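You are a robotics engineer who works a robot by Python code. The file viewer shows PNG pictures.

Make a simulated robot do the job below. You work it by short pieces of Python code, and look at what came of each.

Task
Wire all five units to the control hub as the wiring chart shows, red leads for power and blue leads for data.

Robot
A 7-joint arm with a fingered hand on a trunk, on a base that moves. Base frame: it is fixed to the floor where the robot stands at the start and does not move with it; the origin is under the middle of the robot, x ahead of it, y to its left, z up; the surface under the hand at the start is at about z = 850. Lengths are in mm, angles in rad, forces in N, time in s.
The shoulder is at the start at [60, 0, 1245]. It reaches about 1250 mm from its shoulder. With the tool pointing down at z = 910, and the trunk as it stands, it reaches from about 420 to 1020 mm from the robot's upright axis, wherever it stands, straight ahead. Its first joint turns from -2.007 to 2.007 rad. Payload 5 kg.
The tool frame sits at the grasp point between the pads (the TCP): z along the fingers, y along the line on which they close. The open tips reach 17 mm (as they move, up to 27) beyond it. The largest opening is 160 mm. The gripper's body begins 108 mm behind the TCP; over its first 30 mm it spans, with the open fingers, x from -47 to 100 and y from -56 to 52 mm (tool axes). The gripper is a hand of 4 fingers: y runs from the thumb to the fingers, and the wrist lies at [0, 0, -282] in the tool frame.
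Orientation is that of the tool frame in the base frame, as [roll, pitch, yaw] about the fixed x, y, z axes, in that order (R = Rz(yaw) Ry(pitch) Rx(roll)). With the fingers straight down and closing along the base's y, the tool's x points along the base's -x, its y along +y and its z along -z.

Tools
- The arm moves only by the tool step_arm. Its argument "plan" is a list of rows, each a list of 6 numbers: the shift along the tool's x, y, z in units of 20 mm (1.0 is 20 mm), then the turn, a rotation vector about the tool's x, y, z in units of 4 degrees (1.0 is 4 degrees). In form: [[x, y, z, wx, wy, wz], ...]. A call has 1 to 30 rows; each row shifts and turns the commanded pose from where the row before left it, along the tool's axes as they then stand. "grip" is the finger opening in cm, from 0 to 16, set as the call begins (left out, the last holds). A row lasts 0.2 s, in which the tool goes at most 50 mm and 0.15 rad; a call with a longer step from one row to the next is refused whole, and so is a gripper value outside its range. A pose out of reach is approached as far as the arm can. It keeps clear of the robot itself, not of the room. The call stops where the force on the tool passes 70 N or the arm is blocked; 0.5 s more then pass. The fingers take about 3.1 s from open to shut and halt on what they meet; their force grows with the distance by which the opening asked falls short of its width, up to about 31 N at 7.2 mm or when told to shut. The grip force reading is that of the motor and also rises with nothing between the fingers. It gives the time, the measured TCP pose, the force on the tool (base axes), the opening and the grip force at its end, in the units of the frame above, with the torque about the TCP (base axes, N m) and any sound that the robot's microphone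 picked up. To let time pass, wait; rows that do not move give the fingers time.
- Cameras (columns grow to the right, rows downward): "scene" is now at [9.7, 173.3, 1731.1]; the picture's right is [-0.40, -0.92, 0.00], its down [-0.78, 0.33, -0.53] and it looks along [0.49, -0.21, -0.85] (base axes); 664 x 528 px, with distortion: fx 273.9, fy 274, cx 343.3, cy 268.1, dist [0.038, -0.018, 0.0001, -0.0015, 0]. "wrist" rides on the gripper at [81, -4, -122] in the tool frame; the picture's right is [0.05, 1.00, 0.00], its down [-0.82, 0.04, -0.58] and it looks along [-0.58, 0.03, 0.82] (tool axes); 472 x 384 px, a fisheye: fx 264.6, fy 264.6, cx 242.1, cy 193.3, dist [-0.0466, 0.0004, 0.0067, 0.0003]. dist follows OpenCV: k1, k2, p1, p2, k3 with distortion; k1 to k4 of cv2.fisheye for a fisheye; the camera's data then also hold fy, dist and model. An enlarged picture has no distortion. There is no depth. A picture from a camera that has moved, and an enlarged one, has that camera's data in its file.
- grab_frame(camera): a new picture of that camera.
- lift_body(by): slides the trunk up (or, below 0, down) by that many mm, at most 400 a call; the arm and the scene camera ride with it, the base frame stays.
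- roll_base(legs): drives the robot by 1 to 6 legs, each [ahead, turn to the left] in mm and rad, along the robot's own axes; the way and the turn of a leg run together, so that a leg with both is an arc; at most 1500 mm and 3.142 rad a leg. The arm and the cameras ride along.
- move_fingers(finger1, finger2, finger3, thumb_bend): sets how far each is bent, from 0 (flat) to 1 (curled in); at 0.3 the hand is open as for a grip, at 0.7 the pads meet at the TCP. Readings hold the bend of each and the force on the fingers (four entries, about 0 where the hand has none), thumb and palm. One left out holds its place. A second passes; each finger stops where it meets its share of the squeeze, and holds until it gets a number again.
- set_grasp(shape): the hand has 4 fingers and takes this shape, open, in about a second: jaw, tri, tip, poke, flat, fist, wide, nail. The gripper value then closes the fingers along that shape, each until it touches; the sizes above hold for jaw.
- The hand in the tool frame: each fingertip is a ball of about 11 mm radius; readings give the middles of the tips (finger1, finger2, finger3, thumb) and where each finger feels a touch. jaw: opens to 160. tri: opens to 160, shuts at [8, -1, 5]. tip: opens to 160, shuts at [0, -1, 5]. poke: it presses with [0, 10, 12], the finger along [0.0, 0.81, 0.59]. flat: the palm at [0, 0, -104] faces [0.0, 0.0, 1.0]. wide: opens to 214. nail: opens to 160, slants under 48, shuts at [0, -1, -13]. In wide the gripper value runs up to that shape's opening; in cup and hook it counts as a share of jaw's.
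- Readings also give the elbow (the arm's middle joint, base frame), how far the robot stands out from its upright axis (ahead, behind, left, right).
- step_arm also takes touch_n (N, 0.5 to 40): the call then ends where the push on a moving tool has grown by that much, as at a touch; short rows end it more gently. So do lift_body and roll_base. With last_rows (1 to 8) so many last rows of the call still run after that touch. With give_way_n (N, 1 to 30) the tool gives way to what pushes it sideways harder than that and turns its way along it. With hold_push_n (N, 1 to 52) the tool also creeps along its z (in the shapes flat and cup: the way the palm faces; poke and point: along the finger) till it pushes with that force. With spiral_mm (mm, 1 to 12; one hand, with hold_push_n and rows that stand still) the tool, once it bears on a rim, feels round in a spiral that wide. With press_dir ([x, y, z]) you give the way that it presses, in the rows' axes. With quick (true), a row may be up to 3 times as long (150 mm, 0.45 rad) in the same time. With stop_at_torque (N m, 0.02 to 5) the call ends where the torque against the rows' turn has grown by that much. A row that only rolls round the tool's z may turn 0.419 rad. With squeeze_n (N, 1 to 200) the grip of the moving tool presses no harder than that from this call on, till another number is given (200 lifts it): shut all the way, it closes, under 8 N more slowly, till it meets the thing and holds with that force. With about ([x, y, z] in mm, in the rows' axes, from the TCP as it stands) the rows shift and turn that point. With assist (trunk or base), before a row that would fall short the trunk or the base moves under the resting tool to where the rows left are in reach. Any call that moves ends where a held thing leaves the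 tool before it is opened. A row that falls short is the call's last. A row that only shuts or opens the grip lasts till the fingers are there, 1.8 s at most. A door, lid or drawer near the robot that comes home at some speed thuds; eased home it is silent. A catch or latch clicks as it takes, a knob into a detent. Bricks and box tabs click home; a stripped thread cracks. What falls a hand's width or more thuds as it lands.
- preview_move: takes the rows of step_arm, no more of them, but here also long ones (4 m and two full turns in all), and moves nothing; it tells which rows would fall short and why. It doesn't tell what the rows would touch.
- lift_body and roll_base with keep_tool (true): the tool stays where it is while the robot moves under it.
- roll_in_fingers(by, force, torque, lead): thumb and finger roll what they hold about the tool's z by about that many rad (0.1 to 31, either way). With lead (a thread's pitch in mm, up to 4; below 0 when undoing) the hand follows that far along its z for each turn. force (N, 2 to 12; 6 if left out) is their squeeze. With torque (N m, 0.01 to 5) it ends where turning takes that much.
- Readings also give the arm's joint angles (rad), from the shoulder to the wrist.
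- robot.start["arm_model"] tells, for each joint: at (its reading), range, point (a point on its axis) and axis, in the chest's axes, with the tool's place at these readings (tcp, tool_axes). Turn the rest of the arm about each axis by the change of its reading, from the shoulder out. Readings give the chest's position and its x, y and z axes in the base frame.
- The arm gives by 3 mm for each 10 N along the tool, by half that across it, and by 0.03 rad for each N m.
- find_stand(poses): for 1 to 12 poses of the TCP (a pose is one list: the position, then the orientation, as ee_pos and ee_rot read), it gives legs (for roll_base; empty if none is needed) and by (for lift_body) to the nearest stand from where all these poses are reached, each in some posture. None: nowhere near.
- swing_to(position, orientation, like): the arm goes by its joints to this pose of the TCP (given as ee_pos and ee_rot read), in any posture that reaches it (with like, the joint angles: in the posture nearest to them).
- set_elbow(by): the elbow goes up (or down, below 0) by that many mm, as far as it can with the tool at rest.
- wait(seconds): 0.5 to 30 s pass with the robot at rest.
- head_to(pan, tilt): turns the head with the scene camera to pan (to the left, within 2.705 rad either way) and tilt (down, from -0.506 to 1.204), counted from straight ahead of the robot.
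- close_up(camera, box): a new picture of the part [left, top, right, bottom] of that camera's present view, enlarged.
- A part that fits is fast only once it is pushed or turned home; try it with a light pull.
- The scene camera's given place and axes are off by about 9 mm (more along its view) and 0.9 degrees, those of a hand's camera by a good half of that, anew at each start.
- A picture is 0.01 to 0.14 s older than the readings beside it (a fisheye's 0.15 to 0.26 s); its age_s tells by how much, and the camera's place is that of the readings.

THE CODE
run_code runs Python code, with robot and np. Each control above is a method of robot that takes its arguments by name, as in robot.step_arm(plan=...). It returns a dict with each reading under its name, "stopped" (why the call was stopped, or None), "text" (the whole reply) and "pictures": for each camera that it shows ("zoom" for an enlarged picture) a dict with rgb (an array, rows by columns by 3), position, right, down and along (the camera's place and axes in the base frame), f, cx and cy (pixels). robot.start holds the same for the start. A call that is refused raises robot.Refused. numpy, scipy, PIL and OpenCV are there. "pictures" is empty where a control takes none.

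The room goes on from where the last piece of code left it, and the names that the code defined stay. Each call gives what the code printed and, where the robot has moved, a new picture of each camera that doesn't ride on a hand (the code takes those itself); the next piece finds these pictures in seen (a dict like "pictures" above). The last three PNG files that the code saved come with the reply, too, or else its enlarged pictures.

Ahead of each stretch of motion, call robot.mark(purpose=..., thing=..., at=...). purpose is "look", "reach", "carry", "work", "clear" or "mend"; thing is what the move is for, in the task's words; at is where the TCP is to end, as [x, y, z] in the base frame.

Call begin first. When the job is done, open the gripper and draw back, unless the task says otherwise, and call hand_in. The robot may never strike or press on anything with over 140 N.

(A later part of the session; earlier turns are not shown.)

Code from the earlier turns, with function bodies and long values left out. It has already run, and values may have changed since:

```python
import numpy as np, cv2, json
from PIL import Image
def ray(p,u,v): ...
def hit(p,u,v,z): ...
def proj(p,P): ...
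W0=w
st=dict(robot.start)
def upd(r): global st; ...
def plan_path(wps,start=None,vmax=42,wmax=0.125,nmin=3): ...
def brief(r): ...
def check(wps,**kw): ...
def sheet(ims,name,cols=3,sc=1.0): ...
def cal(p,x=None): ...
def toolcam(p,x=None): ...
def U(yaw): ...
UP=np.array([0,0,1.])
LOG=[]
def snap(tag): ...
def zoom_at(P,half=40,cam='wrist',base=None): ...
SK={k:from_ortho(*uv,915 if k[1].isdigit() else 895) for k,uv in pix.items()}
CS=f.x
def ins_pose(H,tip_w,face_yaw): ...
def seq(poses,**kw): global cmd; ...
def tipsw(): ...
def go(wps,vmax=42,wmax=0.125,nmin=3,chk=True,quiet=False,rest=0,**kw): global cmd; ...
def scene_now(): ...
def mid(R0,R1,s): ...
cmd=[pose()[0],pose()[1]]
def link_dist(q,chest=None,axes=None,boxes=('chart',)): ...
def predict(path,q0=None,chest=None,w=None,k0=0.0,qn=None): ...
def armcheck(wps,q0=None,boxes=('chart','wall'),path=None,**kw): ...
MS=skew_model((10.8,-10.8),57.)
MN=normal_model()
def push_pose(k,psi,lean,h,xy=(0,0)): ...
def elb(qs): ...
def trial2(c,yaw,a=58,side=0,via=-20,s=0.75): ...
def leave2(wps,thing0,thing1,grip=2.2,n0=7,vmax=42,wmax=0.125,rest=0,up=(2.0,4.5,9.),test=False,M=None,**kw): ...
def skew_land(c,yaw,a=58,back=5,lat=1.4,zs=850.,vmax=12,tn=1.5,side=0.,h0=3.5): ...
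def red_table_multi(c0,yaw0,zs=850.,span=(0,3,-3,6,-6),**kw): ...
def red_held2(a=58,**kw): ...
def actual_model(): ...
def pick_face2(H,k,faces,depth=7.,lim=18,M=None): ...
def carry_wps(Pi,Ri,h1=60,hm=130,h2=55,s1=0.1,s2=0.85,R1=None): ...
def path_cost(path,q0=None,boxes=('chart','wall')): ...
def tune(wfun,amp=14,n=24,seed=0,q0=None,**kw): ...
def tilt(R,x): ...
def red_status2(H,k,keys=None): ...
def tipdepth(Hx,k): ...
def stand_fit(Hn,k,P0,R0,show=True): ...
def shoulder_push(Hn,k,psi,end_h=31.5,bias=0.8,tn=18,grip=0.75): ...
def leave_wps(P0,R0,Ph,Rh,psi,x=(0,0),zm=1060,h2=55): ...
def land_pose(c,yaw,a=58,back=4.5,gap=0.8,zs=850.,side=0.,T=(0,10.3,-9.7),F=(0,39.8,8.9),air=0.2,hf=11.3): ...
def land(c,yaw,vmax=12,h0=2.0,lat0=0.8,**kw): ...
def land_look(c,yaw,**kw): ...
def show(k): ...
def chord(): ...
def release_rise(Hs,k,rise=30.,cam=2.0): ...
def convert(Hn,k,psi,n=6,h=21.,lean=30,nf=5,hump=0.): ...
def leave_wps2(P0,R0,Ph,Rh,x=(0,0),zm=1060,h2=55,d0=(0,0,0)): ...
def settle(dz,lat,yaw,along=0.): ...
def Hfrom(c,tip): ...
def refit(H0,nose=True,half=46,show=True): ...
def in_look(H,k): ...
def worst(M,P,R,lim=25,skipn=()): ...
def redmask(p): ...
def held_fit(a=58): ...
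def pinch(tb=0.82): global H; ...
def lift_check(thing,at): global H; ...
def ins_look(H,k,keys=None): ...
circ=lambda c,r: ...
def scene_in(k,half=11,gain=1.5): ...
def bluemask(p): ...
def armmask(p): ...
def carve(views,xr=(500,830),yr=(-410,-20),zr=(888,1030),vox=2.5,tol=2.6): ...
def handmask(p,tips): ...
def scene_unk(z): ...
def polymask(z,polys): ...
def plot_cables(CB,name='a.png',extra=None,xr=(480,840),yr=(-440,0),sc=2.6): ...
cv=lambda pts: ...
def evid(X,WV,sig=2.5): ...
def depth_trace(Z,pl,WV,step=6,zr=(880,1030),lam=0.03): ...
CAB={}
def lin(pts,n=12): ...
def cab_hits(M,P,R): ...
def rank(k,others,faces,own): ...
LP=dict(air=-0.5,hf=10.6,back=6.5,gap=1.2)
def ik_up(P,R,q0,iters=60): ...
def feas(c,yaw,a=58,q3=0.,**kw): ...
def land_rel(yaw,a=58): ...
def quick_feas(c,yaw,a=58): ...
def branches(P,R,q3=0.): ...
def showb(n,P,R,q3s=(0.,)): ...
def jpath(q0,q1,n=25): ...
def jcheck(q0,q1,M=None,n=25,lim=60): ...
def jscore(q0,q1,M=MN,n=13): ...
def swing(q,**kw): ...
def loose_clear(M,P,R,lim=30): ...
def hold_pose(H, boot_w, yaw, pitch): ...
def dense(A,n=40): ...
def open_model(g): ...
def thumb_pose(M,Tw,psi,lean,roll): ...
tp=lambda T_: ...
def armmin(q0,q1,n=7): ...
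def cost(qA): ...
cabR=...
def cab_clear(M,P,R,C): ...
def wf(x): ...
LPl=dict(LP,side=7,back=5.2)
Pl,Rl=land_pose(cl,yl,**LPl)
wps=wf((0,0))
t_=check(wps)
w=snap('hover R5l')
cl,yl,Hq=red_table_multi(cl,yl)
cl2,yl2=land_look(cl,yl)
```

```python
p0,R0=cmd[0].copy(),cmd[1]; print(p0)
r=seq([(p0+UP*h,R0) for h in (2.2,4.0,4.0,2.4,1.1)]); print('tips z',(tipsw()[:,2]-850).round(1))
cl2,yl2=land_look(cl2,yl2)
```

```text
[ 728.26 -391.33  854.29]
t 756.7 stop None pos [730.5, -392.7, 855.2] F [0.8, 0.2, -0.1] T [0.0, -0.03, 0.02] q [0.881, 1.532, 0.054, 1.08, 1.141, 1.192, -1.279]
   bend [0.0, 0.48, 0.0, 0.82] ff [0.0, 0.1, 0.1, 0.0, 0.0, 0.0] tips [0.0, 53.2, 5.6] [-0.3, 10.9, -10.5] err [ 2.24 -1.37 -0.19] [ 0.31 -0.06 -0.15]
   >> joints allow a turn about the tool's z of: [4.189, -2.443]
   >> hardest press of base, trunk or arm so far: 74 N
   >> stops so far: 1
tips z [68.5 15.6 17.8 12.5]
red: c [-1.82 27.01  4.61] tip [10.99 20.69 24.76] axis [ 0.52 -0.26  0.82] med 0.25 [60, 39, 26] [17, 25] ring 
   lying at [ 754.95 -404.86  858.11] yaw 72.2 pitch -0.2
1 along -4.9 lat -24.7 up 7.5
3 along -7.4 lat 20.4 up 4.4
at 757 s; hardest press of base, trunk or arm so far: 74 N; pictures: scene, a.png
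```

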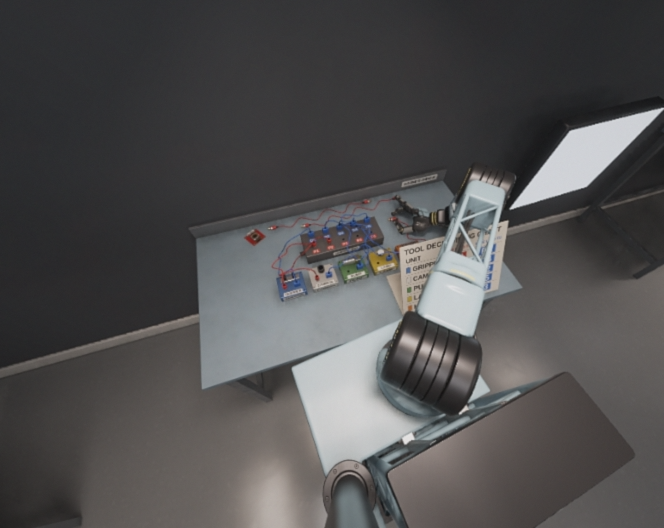

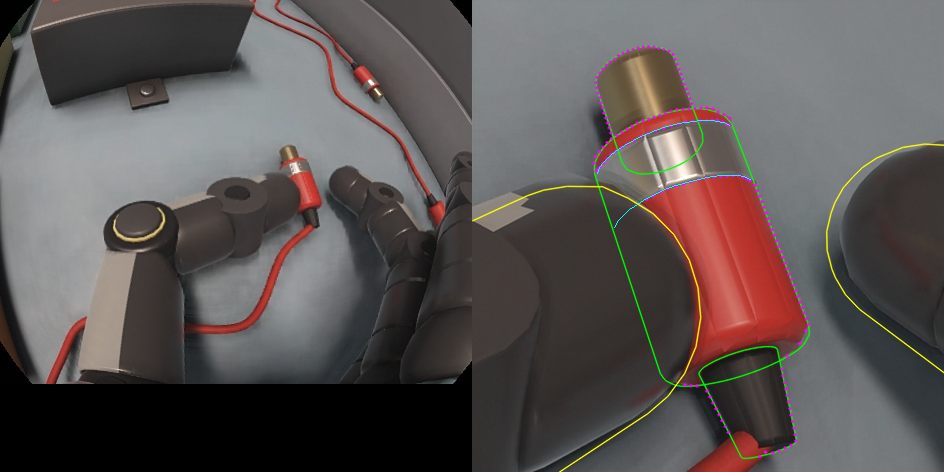

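```python
r=settle(0.6,0.0,yl2)
if st['finger forces'][4]<3: ok=pinch()
```

```text
t 757.4 stop None pos [731.0, -393.2, 854.7] F [0.0, -0.1, -0.7] T [-0.01, 0.02, 0.01] q [0.881, 1.534, 0.054, 1.077, 1.141, 1.192, -1.278]
   bend [0.0, 0.48, 0.0, 0.82] ff [0.0, 0.0, 0.0, 0.0, 0.1, 0.1] tips [0.0, 53.2, 5.6] [-0.3, 10.9, -10.5] err [ 2.74 -1.87 -0.09] [ 0.31 -0.06 -0.15]
   >> joints allow a turn about the tool's z of: [4.189, -2.443]
   >> hardest press of base, trunk or arm so far: 74 N
   >> stops so far: 1
tips z [68.  15.1 17.3 12. ]
t 758.7 stop None pos [730.0, -393.6, 858.5] F [0.13, -0.72, 1.92] T [-0.06, -0.11, 0.0] q [0.885, 1.531, 0.054, 1.082, 1.143, 1.192, -1.283]
   bend [0.0, 0.55, 0.0, 0.78] ff [0.0, 5.9, 0.0, 0.0, 10.5, 0.0] tips [0.0, 39.2, 9.7] [0.4, 8.3, -5.4] err [ 1.74 -2.27  3.71] [ 0.21 -0.32 -0.25]
   >> touch: [-, [-1.1, 31.2, 8.0], -, [-4.9, 13.7, 2.2]]
   >> hardest press of base, trunk or arm so far: 74 N
   >> stops so far: 1
tips z [72.3 13.8 21.7 13.4]
t 759.5 stop None pos [731.0, -392.5, 856.3] F [0.33, -0.5, 3.9] T [-0.03, -0.12, 0.03] q [0.883, 1.532, 0.054, 1.08, 1.141, 1.192, -1.281]
   bend [0.0, 0.56, 0.0, 0.76] ff [0.0, 3.6, 0.1, 0.1, 1.4, 0.0] tips [0.5, 37.1, 9.1] [0.5, 8.6, -12.9] err [ 2.74 -1.17  1.51] [ 0.17 -0.19 -0.11]
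   >> touch: [-, [-2.8, 33.6, 10.7], -, [-1.6, 14.5, -1.6]]
   >> hardest press of base, trunk or arm so far: 74 N
   >> stops so far: 1
tips z [70.  11.7 19.4 14.9]
inl 113 c [-0.65 21.    4.57] tip [12.33  9.48 22.15] a 58.1 side -5.8
contact (off-centre deg, axial deg, dist) [(65.1, 11.8, 5.1), (20.8, 18.9, 12.9)] forces 3.6 1.4 span 36.0 opening 106.0
   offset d 4.3 back 4.9
chord 22.7
at 760 s; hardest press of base, trunk or arm so far: 74 N; pictures: scene, a.png
```

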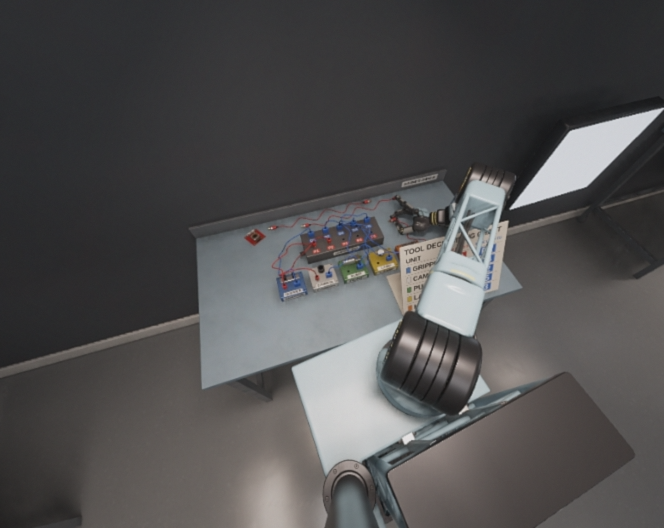

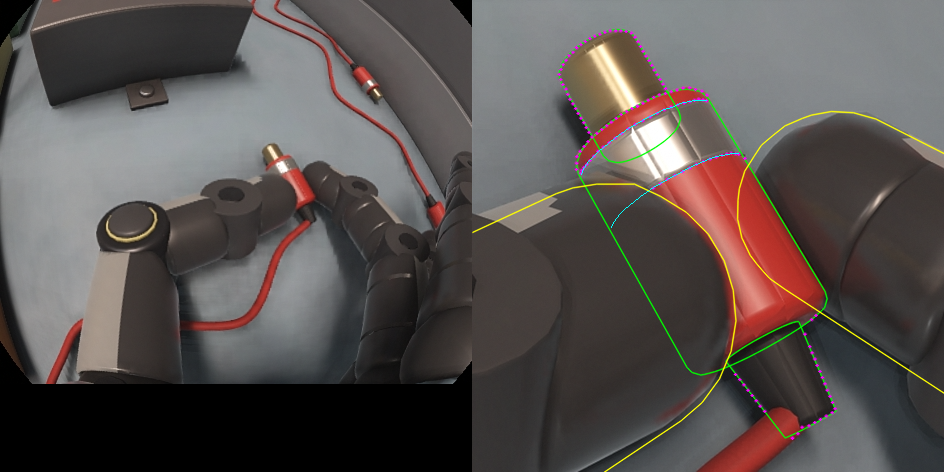

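```python
r=upd(robot.move_fingers(thumb_bend=0.82)); brief(r); print('tips z',(tipsw()[:,2]-850).round(1))
w=snap('closed'); H=held_fit(); chord(); sheet([w,H['im']],'a.png',2)
```

```text
t 760.4 stop None pos [727.9, -392.5, 855.9] F [-0.68, 0.29, 3.15] T [-0.07, -0.03, 0.0] q [0.883, 1.532, 0.054, 1.082, 1.141, 1.192, -1.283]
   bend [0.0, 0.55, 0.0, 0.83] ff [0.0, 6.6, 0.0, 0.1, 8.1, 0.1] tips [0.4, 39.7, 10.3] [-0.1, 10.6, -11.3] err [-0.36 -1.17  1.11] [ 0.16 -0.25 -0.32]
   >> touch: [-, [-0.7, 32.7, 6.5], -, [-1.7, 17.6, 0.0]]
   >> hardest press of base, trunk or arm so far: 74 N
   >> stops so far: 1
tips z [69.7 11.3 19.1 13.7]
inl 111 c [-0.45 22.98  6.27] tip [12.53 12.95 24.73] a 58.3 side -1.8
contact (off-centre deg, axial deg, dist) [(10.3, -4.1, 8.0), (17.8, 20.8, 13.4)] forces 6.6 8.1 span 36.2 opening 103.4
   offset d 4.1 back 5.6
chord 16.5
at 760 s; hardest press of base, trunk or arm so far: 74 N; pictures: scene, a.png
```

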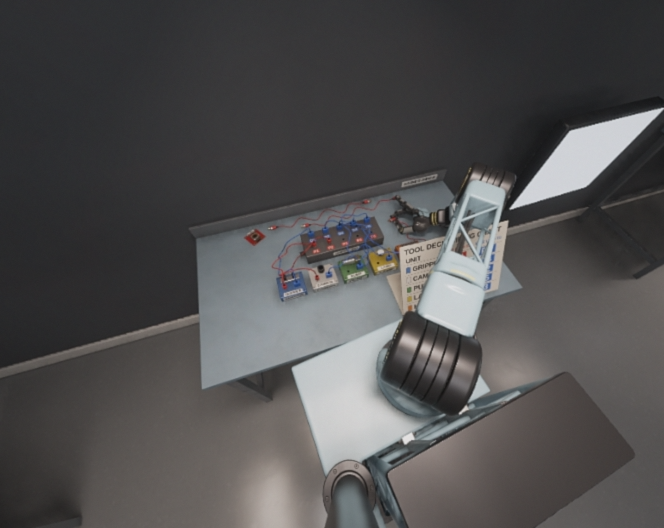

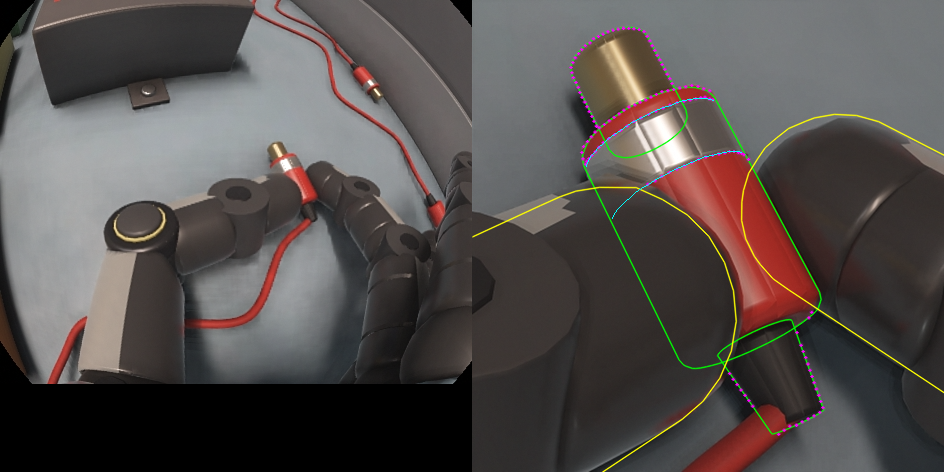

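```python
print({k:np.shape(v) for k,v in CAB.items()})
def draw_cab(pic,extra=None,sc=1):
    im=np.ascontiguousarray(np.clip(np.asarray(pic['rgb']).astype(float)*1.3,0,255).astype(np.uint8))
    if sc!=1: im=cv2.resize(im,None,fx=sc,fy=sc,interpolation=cv2.INTER_CUBIC)
    cols=[(255,255,0),(0,255,0),(255,0,255),(0,255,255),(255,128,0),(255,255,255),(128,255,128)]
    for (k,C),c in zip((extra or CAB).items(),cols):
        C=np.asarray(C); ok=((C-pic['position'])@pic['along'])>10
        for u,v in proj(pic,C[ok][::2]):
            if abs(u)<5000 and abs(v)<5000: cv2.circle(im,(int((u+.5)*sc),int((v+.5)*sc)),1,c,-1)
    return im
S=scene_now(); zs_=cal(zoom_at(SK['P4']+[-30,0,20],34,'scene',base=S),CS)
wl=[l for l in LOG if l['tag']=='over l'][-1]['w']; wA=[l for l in LOG if l['tag']=='A'][-1]['w']
sheet([draw_cab(zs_)],'a.png',1,sc=1.6); sheet([draw_cab(cal(wl),sc=3)[:600,:600],draw_cab(cal(wA),sc=3)[550:1150,400:1150]],'b.png',2)
```

```text
{'B5a': (65, 3), 'B5b': (45, 3), 'B4': (74, 3), 'B2': (76, 3), 'B3': (97, 3)}
at 760 s; hardest press of base, trunk or arm so far: 74 N; pictures: a.png, b.png
```

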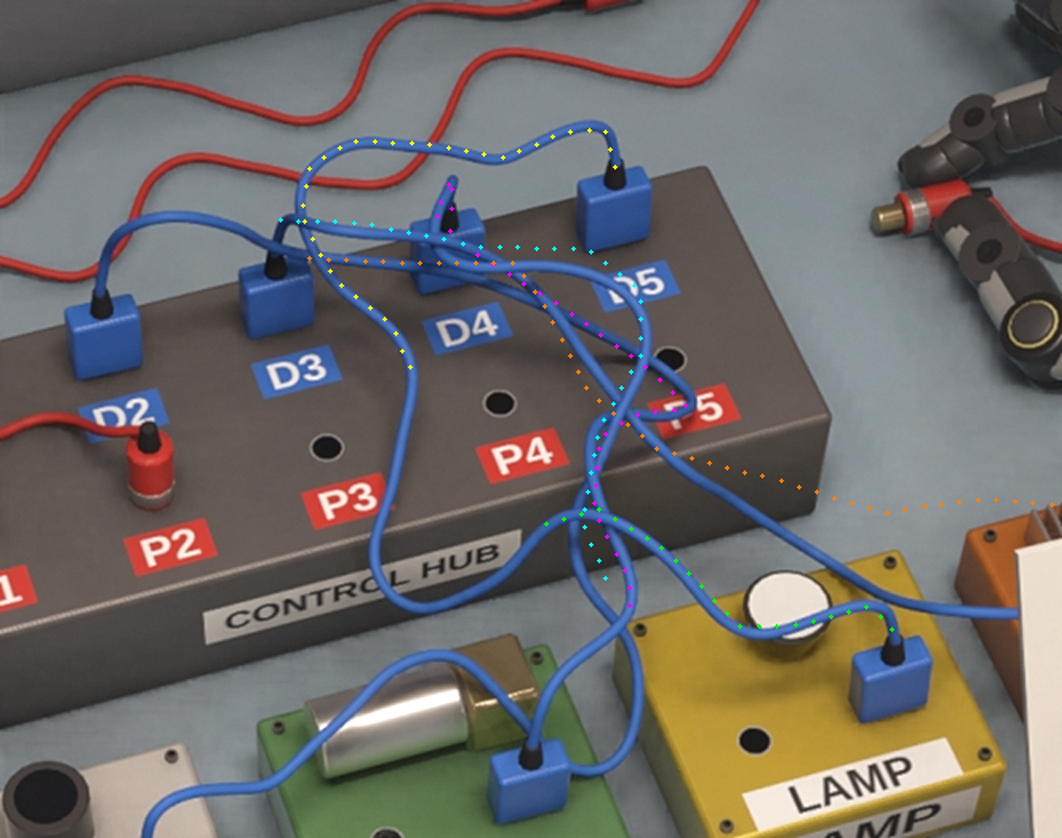

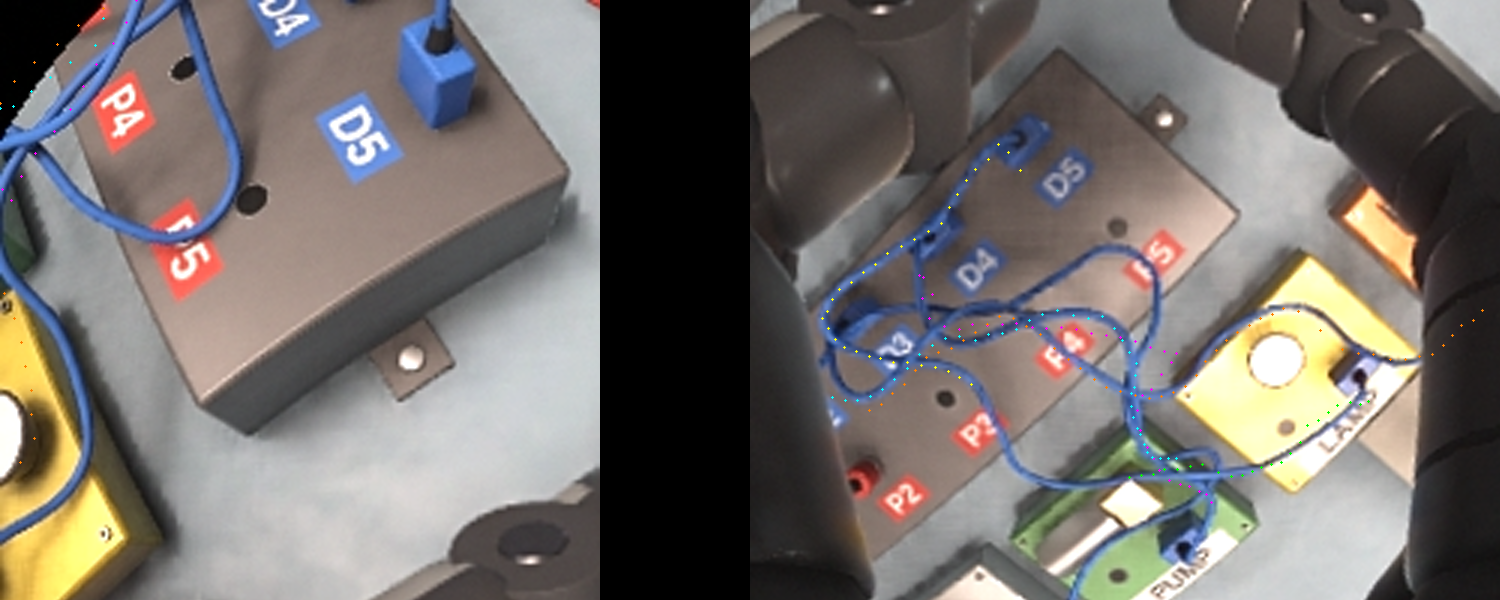

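```python
def gridim(im,x0,y0,sc,step):
    im=np.ascontiguousarray(im)
    H_,W_=im.shape[:2]
    for x in range(0,W_,step):
        cv2.line(im,(x,0),(x,6),(255,255,0),1); cv2.putText(im,str(x),(x+2,18),0,0.4,(255,255,0),1)
    for y in range(0,H_,step):
        cv2.line(im,(0,y),(6,y),(255,255,0),1); cv2.putText(im,str(y),(8,y+4),0,0.4,(255,255,0),1)
    return im
imA=np.asarray(wA['rgb']).astype(np.uint8)[230:384,140:380]; imA=np.clip(cv2.resize(imA,None,fx=6,fy=6,interpolation=cv2.INTER_CUBIC)*1.25,0,255).astype(np.uint8)
Image.fromarray(gridim(imA,0,0,6,100)).save('a.png')
imL=np.asarray(wl['rgb']).astype(np.uint8)[0:200,0:170]; imL=np.clip(cv2.resize(imL,None,fx=5,fy=5,interpolation=cv2.INTER_CUBIC)*1.2,0,255).astype(np.uint8)
Image.fromarray(gridim(imL,0,0,5,100)).save('b.png')
imS=np.clip(cv2.resize(np.asarray(zs_['rgb']).astype(np.uint8),None,fx=2,fy=2,interpolation=cv2.INTER_CUBIC)*1.3,0,255).astype(np.uint8); Image.fromarray(gridim(imS,0,0,2,100)).save('c.png')
print(cal(wA)['position'],cal(wl)['position'],zs_['position'])
```

```text
[ 699.09 -277.2  1311.88] [ 670.74 -371.76 1123.54] [   9.35  177.18 1883.52]
at 760 s; hardest press of base, trunk or arm so far: 74 N; pictures: a.png, b.png, c.png
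```

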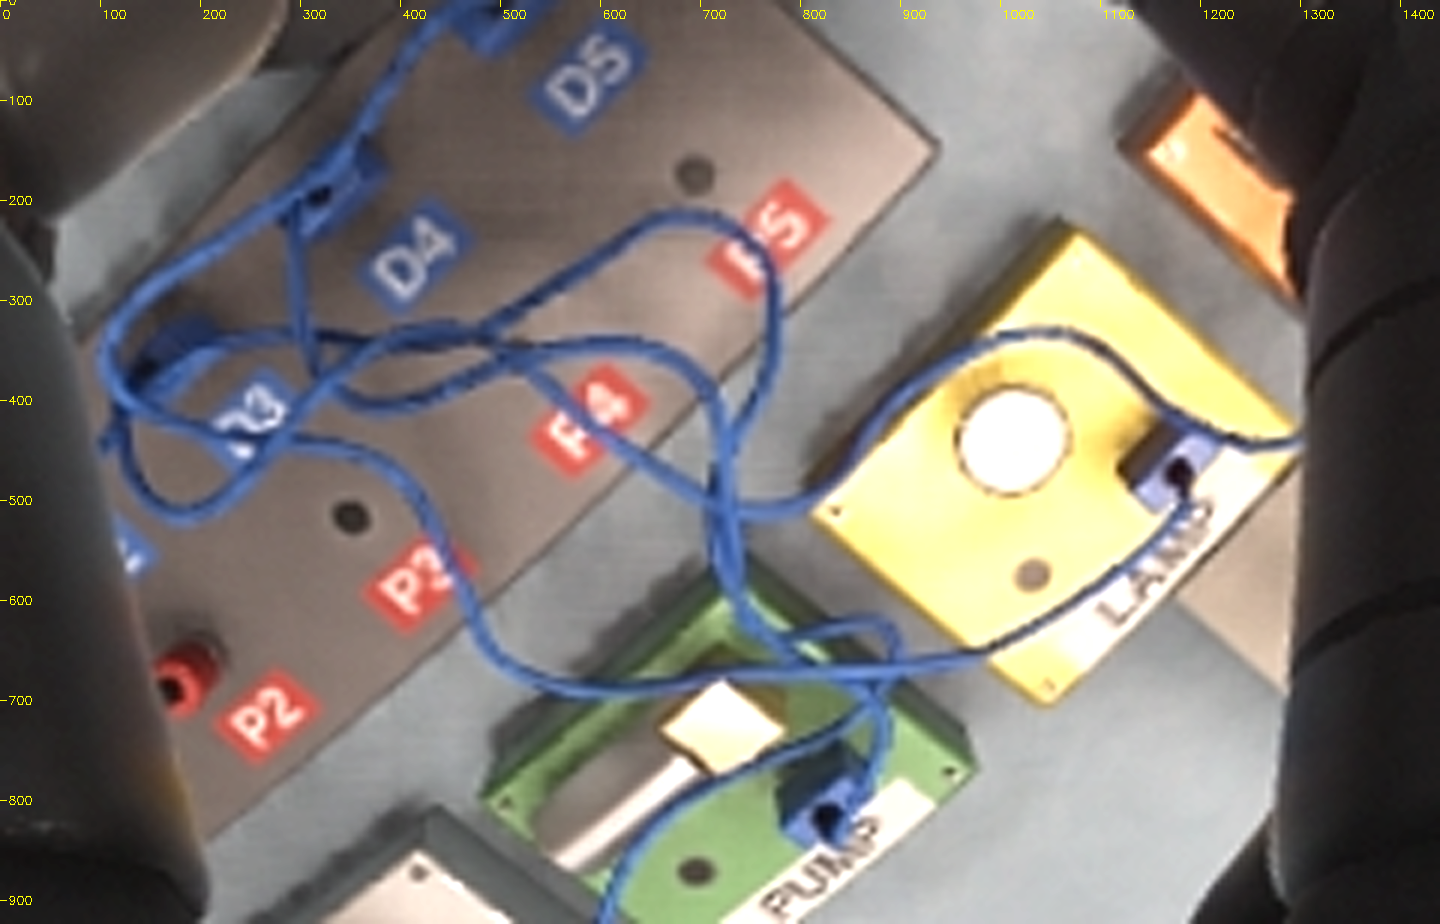

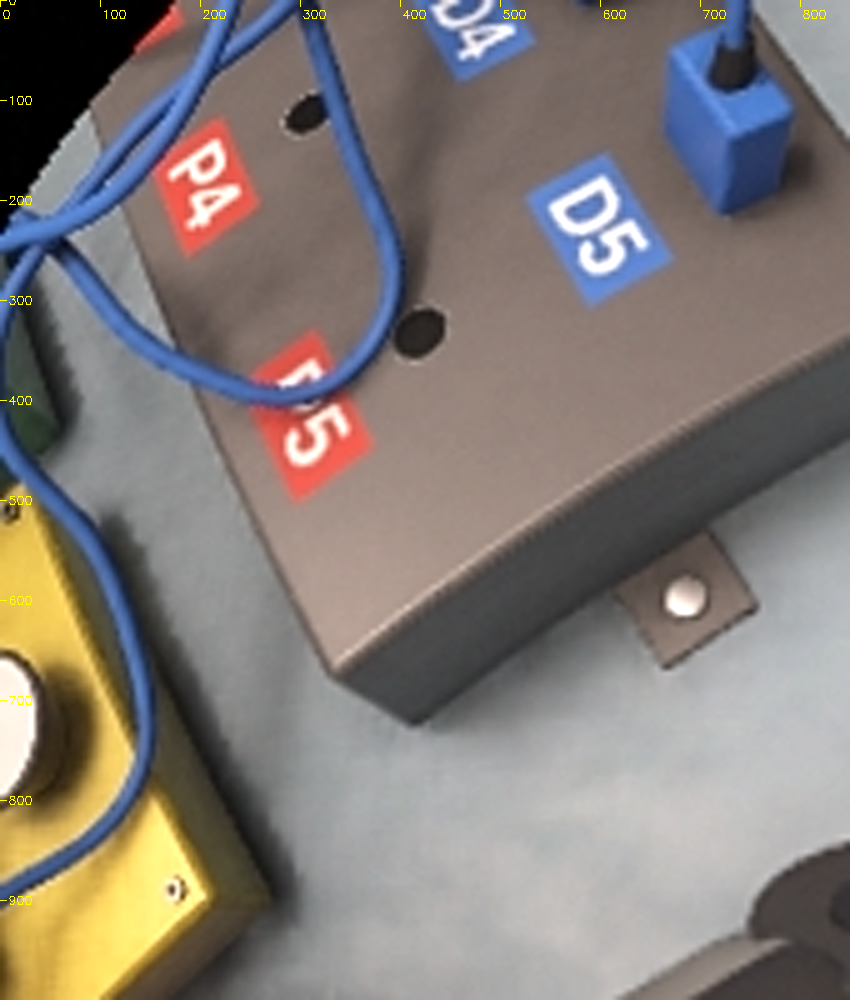

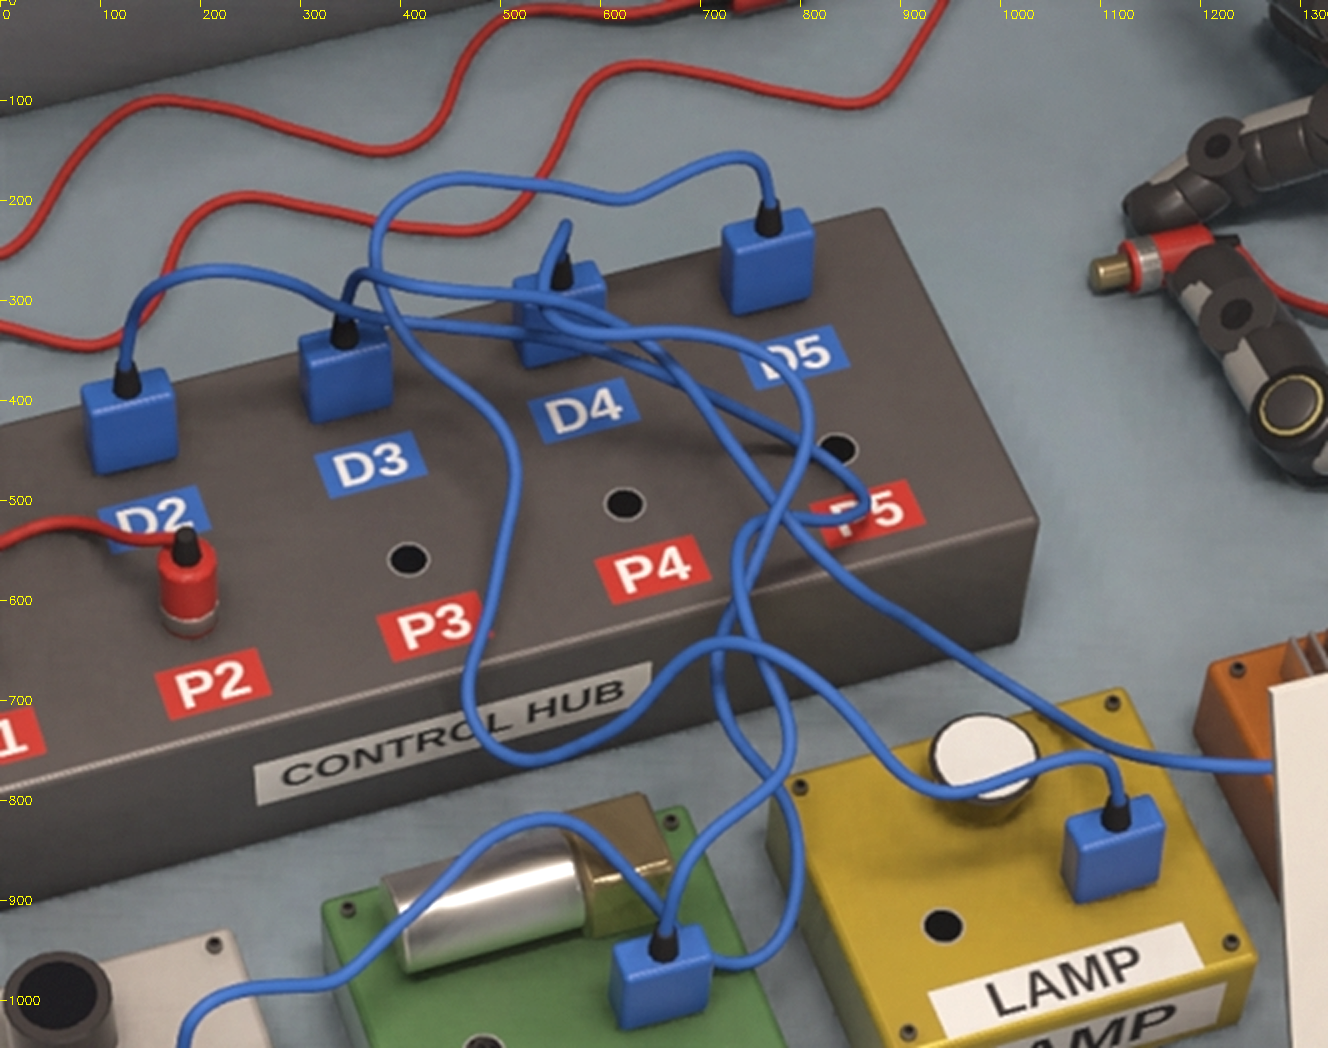

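```python
Xc=hit(zs_,745/2,600/2,950); z2=zoom_at(Xc,9,'scene',base=S); Image.fromarray(np.clip(cv2.resize(np.asarray(z2['rgb']).astype(np.uint8),None,fx=1.2,fy=1.2)*1.5,0,255).astype(np.uint8)).save('a.png')
from scipy.interpolate import splprep,splev
def spl(A,n):
    A=np.array(A,float); tck,u=splprep(A.T,s=0,k=min(3,len(A)-1)); X=np.array(splev(np.linspace(0,1,n*8),tck)).T; s=np.r_[0,np.cumsum(np.linalg.norm(np.diff(X,axis=0),axis=1))]
    return np.stack([np.interp(np.linspace(0,s[-1],n),s,X[:,k]) for k in range(X.shape[1])],1)
def recon(picS,trS,picA,trA,n=110,zr=(852,1040)):
    a=spl(trS,n); b=spl(trA,400); hs=np.arange(zr[0],zr[1],1.0); X=np.array([[o+d*(h-o[2])/d[2] for h in hs] for o,d in [ray(picS,u,v) for u,v in a]])
    C=np.zeros((n,len(hs))); Jb=np.zeros((n,len(hs)))
    for i in range(n):
        d=np.linalg.norm(proj(picA,X[i])[:,None]-b[None],axis=2); C[i]=np.minimum(d.min(1),4)**2; Jb[i]=d.argmin(1)
    D=C[0].copy(); bk=[]; dz=np.abs(hs[:,None]-hs[None]); 
    for i in range(1,n):
        T=D[None]+0.03*dz**2+0.5*np.maximum(0,Jb[i-1][None]-Jb[i][:,None]); bk.append(T.argmin(1)); D=T.min(1)+C[i]
    j=D.argmin(); js=[j]
    for B in bk[::-1]: j=B[j]; js.append(j)
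    js=js[::-1]; return np.array([X[i,j] for i,j in enumerate(js)]),np.sqrt(np.mean([C[i,j] for i,j in enumerate(js)]))
fS=lambda L:(np.array(L,float)+0.5)/2-0.5; fA=lambda L:(np.array(L,float)+0.5)/6-0.5+[140,230]; fL=lambda L:(np.array(L,float)+0.5)/5-0.5
wAc=cal(wA)
tr={'loop':([(340,312),(420,325),(520,335),(600,350),(700,388),(800,440),(850,478),(860,505),(830,520),(780,518),(748,532),(737,570),(745,620),(770,680),(790,735),(775,782),(720,822),(680,875),(665,930)],
            [(170,375),(220,345),(300,336),(400,342),(480,332),(560,278),(640,226),(690,215),(750,240),(775,300),(762,380),(732,445),(712,520),(735,600),(790,655),(860,685),(885,740),(870,800),(840,825)]),
    'D4':([(566,225),(548,275),(552,315),(600,332),(690,332),(765,352),(803,400),(800,460),(770,530),(742,595),(720,655),(722,715),(760,770),(792,815),(800,870),(782,935),(742,965),(712,962)],
          [(295,205),(298,290),(318,370),(380,405),(450,385),(530,356),(620,345),(690,372),(722,440),(730,520),(738,600),(780,636),(840,626),(880,630),(893,665),(868,715)]),
    'B5':([(768,200),(760,165),(725,160),(680,180),(620,198),(540,185),(460,178),(400,198),(378,250),(392,310),(430,362),(490,412),(514,470),(502,560),(482,640),(468,700),(485,742),(535,762),(610,732),(680,665),(735,641),(800,668),(860,728),(910,778),(960,792),(1020,775),(1075,758),(1110,772),(1117,800)],
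          [(470,5),(420,50),(350,150),(280,205),(190,255),(125,305),(108,360),(135,405),(200,432),(300,442),(380,460),(425,510),(455,585),(495,655),(560,688),(640,688),(740,672),(860,668),(970,658),(1060,610),(1140,558),(1185,510),(1180,475)]),
    'B3':([(345,315),(352,282),(375,274),(430,288),(520,296),(590,312),(660,360),(720,430),(770,495),(800,535)],
          [(140,375),(122,440),(145,495),(190,517),(250,478),(310,405),(380,348),(440,330),(500,350),(560,400),(640,465),(710,502)]),
    'B4c':([(662,915),(610,855),(555,820),(500,838),(450,885),(395,940),(340,980),(260,988),(205,1005),(188,1040)],
          [(868,715),(800,748),(720,780),(660,820),(625,865),(608,920)])}
NEW={}
for k,(a_,b_) in tr.items():
    X,e=recon(zs_,fS(a_),wAc,fA(b_)); NEW[k]=X; print(k,'rms %.2f'%e); print(X[::8].round().astype(int).tolist())
sheet([draw_cab(cal(wl),NEW,sc=4)[:800,:700]],'b.png',1)
```

```text
loop rms 0.69
[[767, -121, 948], [755, -143, 944], [739, -162, 949], [718, -179, 956], [704, -197, 951], [698, -220, 930], [685, -238, 917], [651, -228, 932], [643, -196, 955], [615, -175, 966], [593, -173, 958], [574, -170, 947], [583, -159, 914], [589, -148, 880]]
D4 rms 0.51
[[729, -175, 999], [723, -166, 979], [707, -177, 976], [697, -196, 977], [683, -212, 978], [660, -215, 978], [651, -210, 958], [637, -193, 952], [627, -180, 939], [609, -167, 935], [592, -169, 923], [576, -176, 909], [564, -172, 891], [565, -163, 862]]
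B5 rms 0.40
[[753, -252, 950], [754, -221, 970], [760, -184, 979], [770, -148, 985], [748, -129, 968], [720, -143, 950], [682, -138, 942], [656, -116, 926], [628, -112, 910], [613, -141, 932], [605, -167, 963], [576, -186, 959], [552, -205, 940], [543, -238, 946]]
B3 rms 1.18
[[764, -122, 949], [746, -119, 985], [731, -125, 998], [725, -135, 994], [725, -148, 986], [725, -162, 979], [723, -174, 972], [718, -184, 965], [708, -191, 962], [693, -193, 964], [675, -193, 970], [658, -193, 973], [645, -195, 972], [635, -198, 967]]
B4c rms 2.63
[[567, -131, 903], [574, -126, 912], [582, -120, 921], [588, -112, 930], [590, -100, 934], [589, -88, 933], [585, -77, 930], [579, -66, 929], [579, -56, 920], [575, -45, 919], [575, -33, 919], [579, -22, 919], [582, -10, 919], [580, 1, 919]]
at 760 s; hardest press of base, trunk or arm so far: 74 N; pictures: a.png, b.png
```

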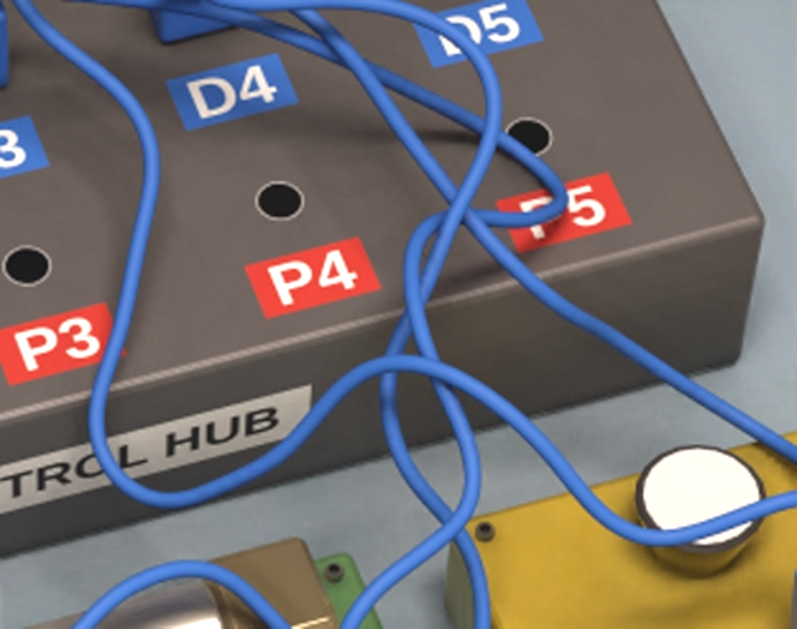

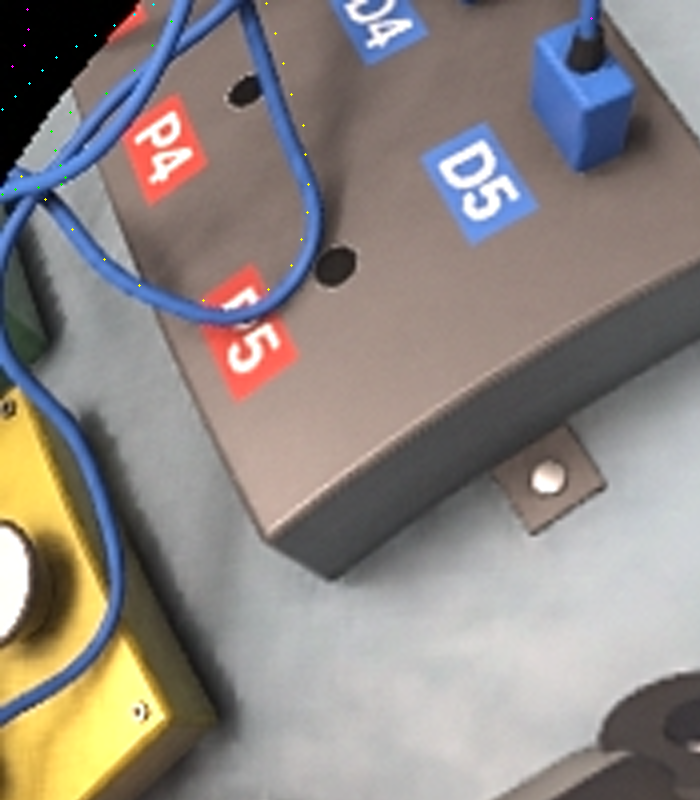

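```python
X,e=recon(zs_,fS([(800,535),(860,590),(960,655),(1060,720),(1140,757),(1200,764)]),cal(wl),fL([(100,180),(50,245),(5,320),(5,430),(90,530),(135,640),(145,740),(100,835),(0,900)]),n=50); print(e,X[::6].round().astype(int).tolist())
lo=NEW['loop']; CAB={'B2':np.vstack([dense(np.array([[772,-56,950],[773,-72,972],[772,-100,962],lo[0]]),6),lo[:82],dense(np.array([lo[82],[575,-165,952],[560,-140,950],[550,-122,930]]),6)]),
 'B4':np.vstack([dense(np.array([[757,-187,950],[750,-182,975],NEW['D4'][10]]),6),NEW['D4'][10:92],dense(np.array([NEW['D4'][92],[572,-150,905],[580,-122,922],NEW['B4c'][24]]),6),NEW['B4c'][24:]]),
 'B5':NEW['B5'],'B3':np.vstack([NEW['B3'],X])}
CABX=np.vstack(list(CAB.values()))
def view_block(P,R,k):
    cpos=P+R@toolcam(W0)['position']; o=[]
    for tgt in (SK[k],SK[k]+[0,0,8]):
        e=tgt-cpos; L=np.linalg.norm(e); e/=L; s=(CABX-cpos)@e; d=np.linalg.norm(CABX-cpos-s[:,None]*e,axis=1); m=(s>5)&(s<L); o.append(((d-2)*L/np.maximum(s,1))[m].min() if m.any() else 99)
    return round(float(min(o)),1)
Mh=actual_model()
for f in range(-60,200,15):
    Pi,Ri=ins_pose(H,SK['P4']-5*UP,f); a=worst(Mh,Pi,Ri)
    if a[0]<1: print(f,'blocked',a); continue
    b=branches(Pi,Ri,0.); Pv,Rv=ins_pose(H,SK['P4']+12*UP,f); Pp,Rp=push_pose('P4',f,30,33.)
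    print(f,a,cab_hits(Mh,Pi,Ri),'view',view_block(Pv,Rv,'P4'),None if b is None else (b[0][4:].round(2),min(link_dist(b[0],boxes=('chart','wall')).values())),'| push',worst(MN,Pp,Rp),cab_hits(MN,Pp,Rp))
```

```text
1.7689471054995458 [[637, -205, 952], [624, -212, 945], [619, -225, 928], [617, -242, 907], [608, -254, 896], [596, -264, 890], [579, -270, 895], [558, -273, 908], [549, -286, 908]]
-60 blocked (-0.3, 'thumb/plugD3')
-45 blocked (-10.6, 'thumb/bootD3')
-30 blocked (-5.6, 'thumb/bootD3')
-15 (9.9, 'f2/hub') {'f1': -3, 'f2': -10, 'thumb': -9} view 3.9 (array([-0.4 ,  1.3 ,  1.87]), 120) | push (16.2, 'thumb/hub') {'f2': -3, 'thumb': -12}
0 (9.9, 'f2/hub') {'f1': -6, 'f2': -9, 'thumb': -13, 'palm': -3} view 6.5 (array([-0.56,  1.16,  1.8 ]), 151) | push (16.2, 'thumb/hub') {'f2': -9, 'thumb': -14}
15 (9.9, 'f2/hub') {'f1': -7, 'f2': -7, 'thumb': -13} view 10.7 (array([-0.74,  1.02,  1.77]), 190) | push (11.2, 'f1/bootD5') {'f2': -11, 'thumb': -4}
30 (9.9, 'f2/hub') {'f1': -12, 'f2': -11, 'thumb': -13} view 9.3 (array([-0.97,  0.88,  1.79]), 233) | push (16.2, 'thumb/hub') {'f2': -7}
45 (9.9, 'f2/hub') {'f1': -10, 'f2': -12, 'thumb': -7} view 6.0 (array([-1.27,  0.77,  1.87]), 280) | push (16.2, 'thumb/hub') {'f2': -5}
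60 (9.9, 'f2/hub') {'f1': -10, 'f2': -11} view 4.4 (array([-1.65,  0.7 ,  2.02]), 256) | push (14.0, 'f2/bootD4') {'f2': -7}
75 (9.9, 'f2/hub') {'f1': -11, 'f2': -8, 'thumb': -10} view -2.8 (array([-2.08,  0.7 ,  2.17]), 198) | push (14.7, 'f2/bootD4') {'f1': 2, 'f2': -10}
90 (9.9, 'f2/hub') {'f1': -11, 'f2': -2, 'thumb': -11} view 11.9 (array([-2.48,  0.75,  2.26]), 142) | push (16.2, 'thumb/hub') {'f2': -11}
105 (9.9, 'f2/hub') {'thumb': -13} view 32.6 (array([-2.85,  0.8 ,  2.26]), 88) | push (10.5, 'f1/bootD3') {'f1': -1, 'f2': -5, 'thumb': 3}
120 (9.9, 'f2/hub') {'f2': 1, 'thumb': -14} view 24.9 (array([3.09, 0.81, 2.22]), 48) | push (10.4, 'f1/plugD2') {'f1': -5, 'f2': -10, 'thumb': -5}
135 (1.0, 'wrist/chart') {'f2': 0, 'f3': -3, 'thumb': -13} view -4.0 (array([2.74, 0.77, 2.2 ]), 54) | push (-2.3, 'f1/plugD2') {'f2': 0, 'thumb': -13}
150 (9.9, 'f2/hub') {'f2': 0, 'f3': 3, 'thumb': -3} view -1.9 (array([2.35, 0.71, 2.26]), 53) | push (-1.3, 'f1/bootP2') {'f2': 0, 'f3': -6, 'thumb': -9}
165 (9.9, 'f2/hub') {'f2': 2} view -1.4 (array([1.93, 0.68, 2.39]), 63) | push (0.3, 'f1/plugP2') {'f2': 2, 'thumb': -10}
180 (9.9, 'f2/hub') {'thumb': -3} view -0.4 (array([1.52, 0.71, 2.56]), 91) | push (14.2, 'f3/bootP2') {'thumb': -14}
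195 (9.9, 'f2/hub') {'f2': 0, 'thumb': -10} view 18.5 (array([1.17, 0.8 , 2.69]), 135) | push (16.2, 'thumb/hub') {'thumb': -8}
at 760 s; hardest press of base, trunk or arm so far: 74 N; pictures: none, as the robot has not moved
```

```python
FACE=98; Pi,Ri=ins_pose(H,SK['P4']+12*UP,FACE); showb('P4',Pi,Ri,q3s=(-0.4,-0.2,0,0.2)); showb('P4 deep',*ins_pose(H,SK['P4']-5*UP,FACE),q3s=(-0.4,-0.2,0,0.2))
for ps in (85,95,105): showb('push %d'%ps,*push_pose('P4',ps,30,33.),q3s=(-0.3,0))
def plug_cab(H,P,R):
    X=np.array([P+R@(H['c']+s*H['R'][:,0]) for s in np.linspace(-14,14,8)]); return round(float(np.linalg.norm(X[:,None]-CABX[None],axis=2).min()-8.4-1.8),1)
for h,dy in ((100,22),(80,20),(60,17),(45,14),(30,8),(20,3),(12,0),(0,0)):
    P_,R_=ins_pose(H,SK['P4']+h*UP+dy*U(110),FACE); print(h,dy,plug_cab(H,P_,R_),cab_hits(Mh,P_,R_),worst(Mh,P_,R_,lim=40))
```

```text
P4         [-0.22  1.08 -0.4   2.17 -2.92  0.64  2.78] [ 0.23 -0.64 -0.36] 129 wdrum/chart
P4         [-0.03  1.03 -0.2   2.17 -2.77  0.69  2.5 ] [ 0.37 -0.69 -0.64] 120 wdrum/chart
P4         [ 0.16  1.01  0.    2.17 -2.67  0.76  2.26] [ 0.47 -0.76 -0.88] 117 wdrum/chart
P4         [ 0.35  1.03  0.2   2.17 -2.6   0.85  2.05] [ 0.54 -0.85 -1.1 ] 117 wdrum/chart
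P4 deep    [-0.23  1.12 -0.4   2.15 -2.92  0.65  2.8 ] [ 0.23 -0.65 -0.34] 123 wdrum/chart
P4 deep    [-0.04  1.07 -0.2   2.15 -2.78  0.71  2.51] [ 0.37 -0.71 -0.63] 115 wdrum/chart
P4 deep    [ 0.16  1.05  0.    2.15 -2.68  0.78  2.27] [ 0.46 -0.78 -0.87] 113 wdrum/chart
P4 deep    [ 0.35  1.07  0.2   2.15 -2.61  0.87  2.05] [ 0.53 -0.87 -1.09] 114 wdrum/chart
push 85    [-0.17  1.06 -0.3   1.76 -0.6   0.47  0.65] [ 2.54 -0.47 -2.49] 260 wdrum/wall
push 85    [ 0.06  1.03  0.    1.76 -1.01  0.63  0.94] [ 2.13 -0.63 -2.2 ] 250 wdrum/wall
push 95    [-0.18  1.04 -0.3   1.83 -0.81  0.37  0.71] [ 2.33 -0.37 -2.43] 278 wdrum/wall
push 95    [ 0.06  1.01  0.    1.83 -1.2   0.56  0.97] [ 1.94 -0.56 -2.17] 271 wdrum/wall
push 105   [-0.17  1.02 -0.3   1.89 -1.13  0.28  0.87] [ 2.01 -0.28 -2.28] 261 wdrum/chart
push 105   [ 0.07  0.99  0.    1.89 -1.43  0.5   1.03] [ 1.71 -0.5  -2.11] 255 wdrum/chart
100 22 41.6 {} (40, None)
80 20 24.9 {} (40, None)
60 17 11.8 {} (40, None)
45 14 8.7 {'f2': 0} (40, None)
30 8 4.2 {'f2': -8, 'thumb': -3} (38.1, 'f2/bootD4')
20 3 2.2 {'f2': -8, 'thumb': -13} (33.6, 'f2/bootD4')
12 0 2.7 {'f1': -1, 'f2': -7, 'thumb': -12} (26.9, 'f2/hub')
0 0 6.5 {'f1': -4, 'f2': -1, 'thumb': -14} (14.9, 'f2/hub')
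at 760 s; hardest press of base, trunk or arm so far: 74 N; pictures: none, as the robot has not moved
```

```python
PB,RB=ins_pose(H,SK['P4']+105*UP+20*U(110),FACE); qB=branches(PB,RB,-0.1)[1]; print(qB.round(2),PB.round())
P0,R0=cmd[0].copy(),cmd[1]; qnow=np.array(st['joint angles']); res=[]
for hz in (120,170,220):
    for s in (0.15,0.3):
        for dx in ([0,0],[-15,35]):
            P1=P0+[dx[0],dx[1],hz]; R1=mid(R0,RB,s); pth=plan_path([(P0+UP*50,mid(R0,RB,0.03)),(P1,R1)],start=(P0+UP*11,R0),vmax=26,wmax=0.11); qs=predict(pth); q1=qs[-1]
            dev,sink,cl,L,cab,path=jscore(q1,qB,M=Mh); tipz=min((p+R_@H['tip'])[2] for p,R_ in path); pc=min(plug_cab(H,p,R_) for p,R_ in path)
            print(hz,s,dx,q1.round(2),'dev %.0f sink %.0f clear %.0f cab %.0f plugcab %.0f L %.0f'%(dev,sink,cl,cab,pc,L),'arm',min(min(link_dist(q,boxes=('chart','wall')).values()) for q in qs),armmin(q1,qB))
```

```text
[ 0.03  0.81 -0.1   2.28  0.52 -0.64 -0.86] [ 666. -167. 1036.]
120 0.15 [0, 0] [ 0.84  1.21  0.02  1.41  1.14  1.01 -1.41] dev 96 sink 65 clear -17 cab 9 plugcab -8 L 319 arm 104 122
120 0.15 [-15, 35] [ 0.84  1.17  0.05  1.52  1.18  0.96 -1.48] dev 100 sink 64 clear -18 cab 4 plugcab -6 L 297 arm 104 104
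120 0.3 [0, 0] [ 0.79  1.12  0.01  1.52  1.18  0.8  -1.57] dev 80 sink 48 clear 1 cab 15 plugcab -8 L 298 arm 104 128
120 0.3 [-15, 35] [ 0.79  1.08  0.05  1.63  1.23  0.75 -1.65] dev 85 sink 48 clear 0 cab 4 plugcab -2 L 276 arm 104 112
170 0.15 [0, 0] [ 0.83  1.12  0.02  1.46  1.13  1.03 -1.37] dev 98 sink 89 clear 8 cab 13 plugcab -8 L 314 arm 104 134
170 0.15 [-15, 35] [ 0.83  1.08  0.04  1.57  1.17  0.98 -1.44] dev 101 sink 87 clear 9 cab 6 plugcab -2 L 290 arm 104 118
170 0.3 [0, 0] [ 0.78  1.04  0.    1.56  1.15  0.83 -1.52] dev 82 sink 71 clear 28 cab 18 plugcab -3 L 292 arm 104 147
170 0.3 [-15, 35] [ 0.78  1.    0.03  1.67  1.2   0.77 -1.59] dev 86 sink 70 clear 28 cab 11 plugcab -1 L 267 arm 104 137
220 0.15 [0, 0] [ 0.83  1.04  0.01  1.49  1.11  1.05 -1.33] dev 95 sink 78 clear 24 cab 17 plugcab -6 L 316 arm 104 153
220 0.15 [-15, 35] [ 0.83  1.    0.03  1.61  1.15  1.   -1.39] dev 97 sink 76 clear 33 cab 9 plugcab -3 L 290 arm 104 147
220 0.3 [0, 0] [ 0.77  0.96 -0.02  1.59  1.12  0.86 -1.46] dev 80 sink 59 clear 37 cab 23 plugcab 3 L 293 arm 104 157
220 0.3 [-15, 35] [ 0.77  0.92  0.01  1.7   1.17  0.81 -1.52] dev 83 sink 57 clear 48 cab 18 plugcab -2 L 266 arm 104 152
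at 760 s; hardest press of base, trunk or arm so far: 74 N; pictures: none, as the robot has not moved
```

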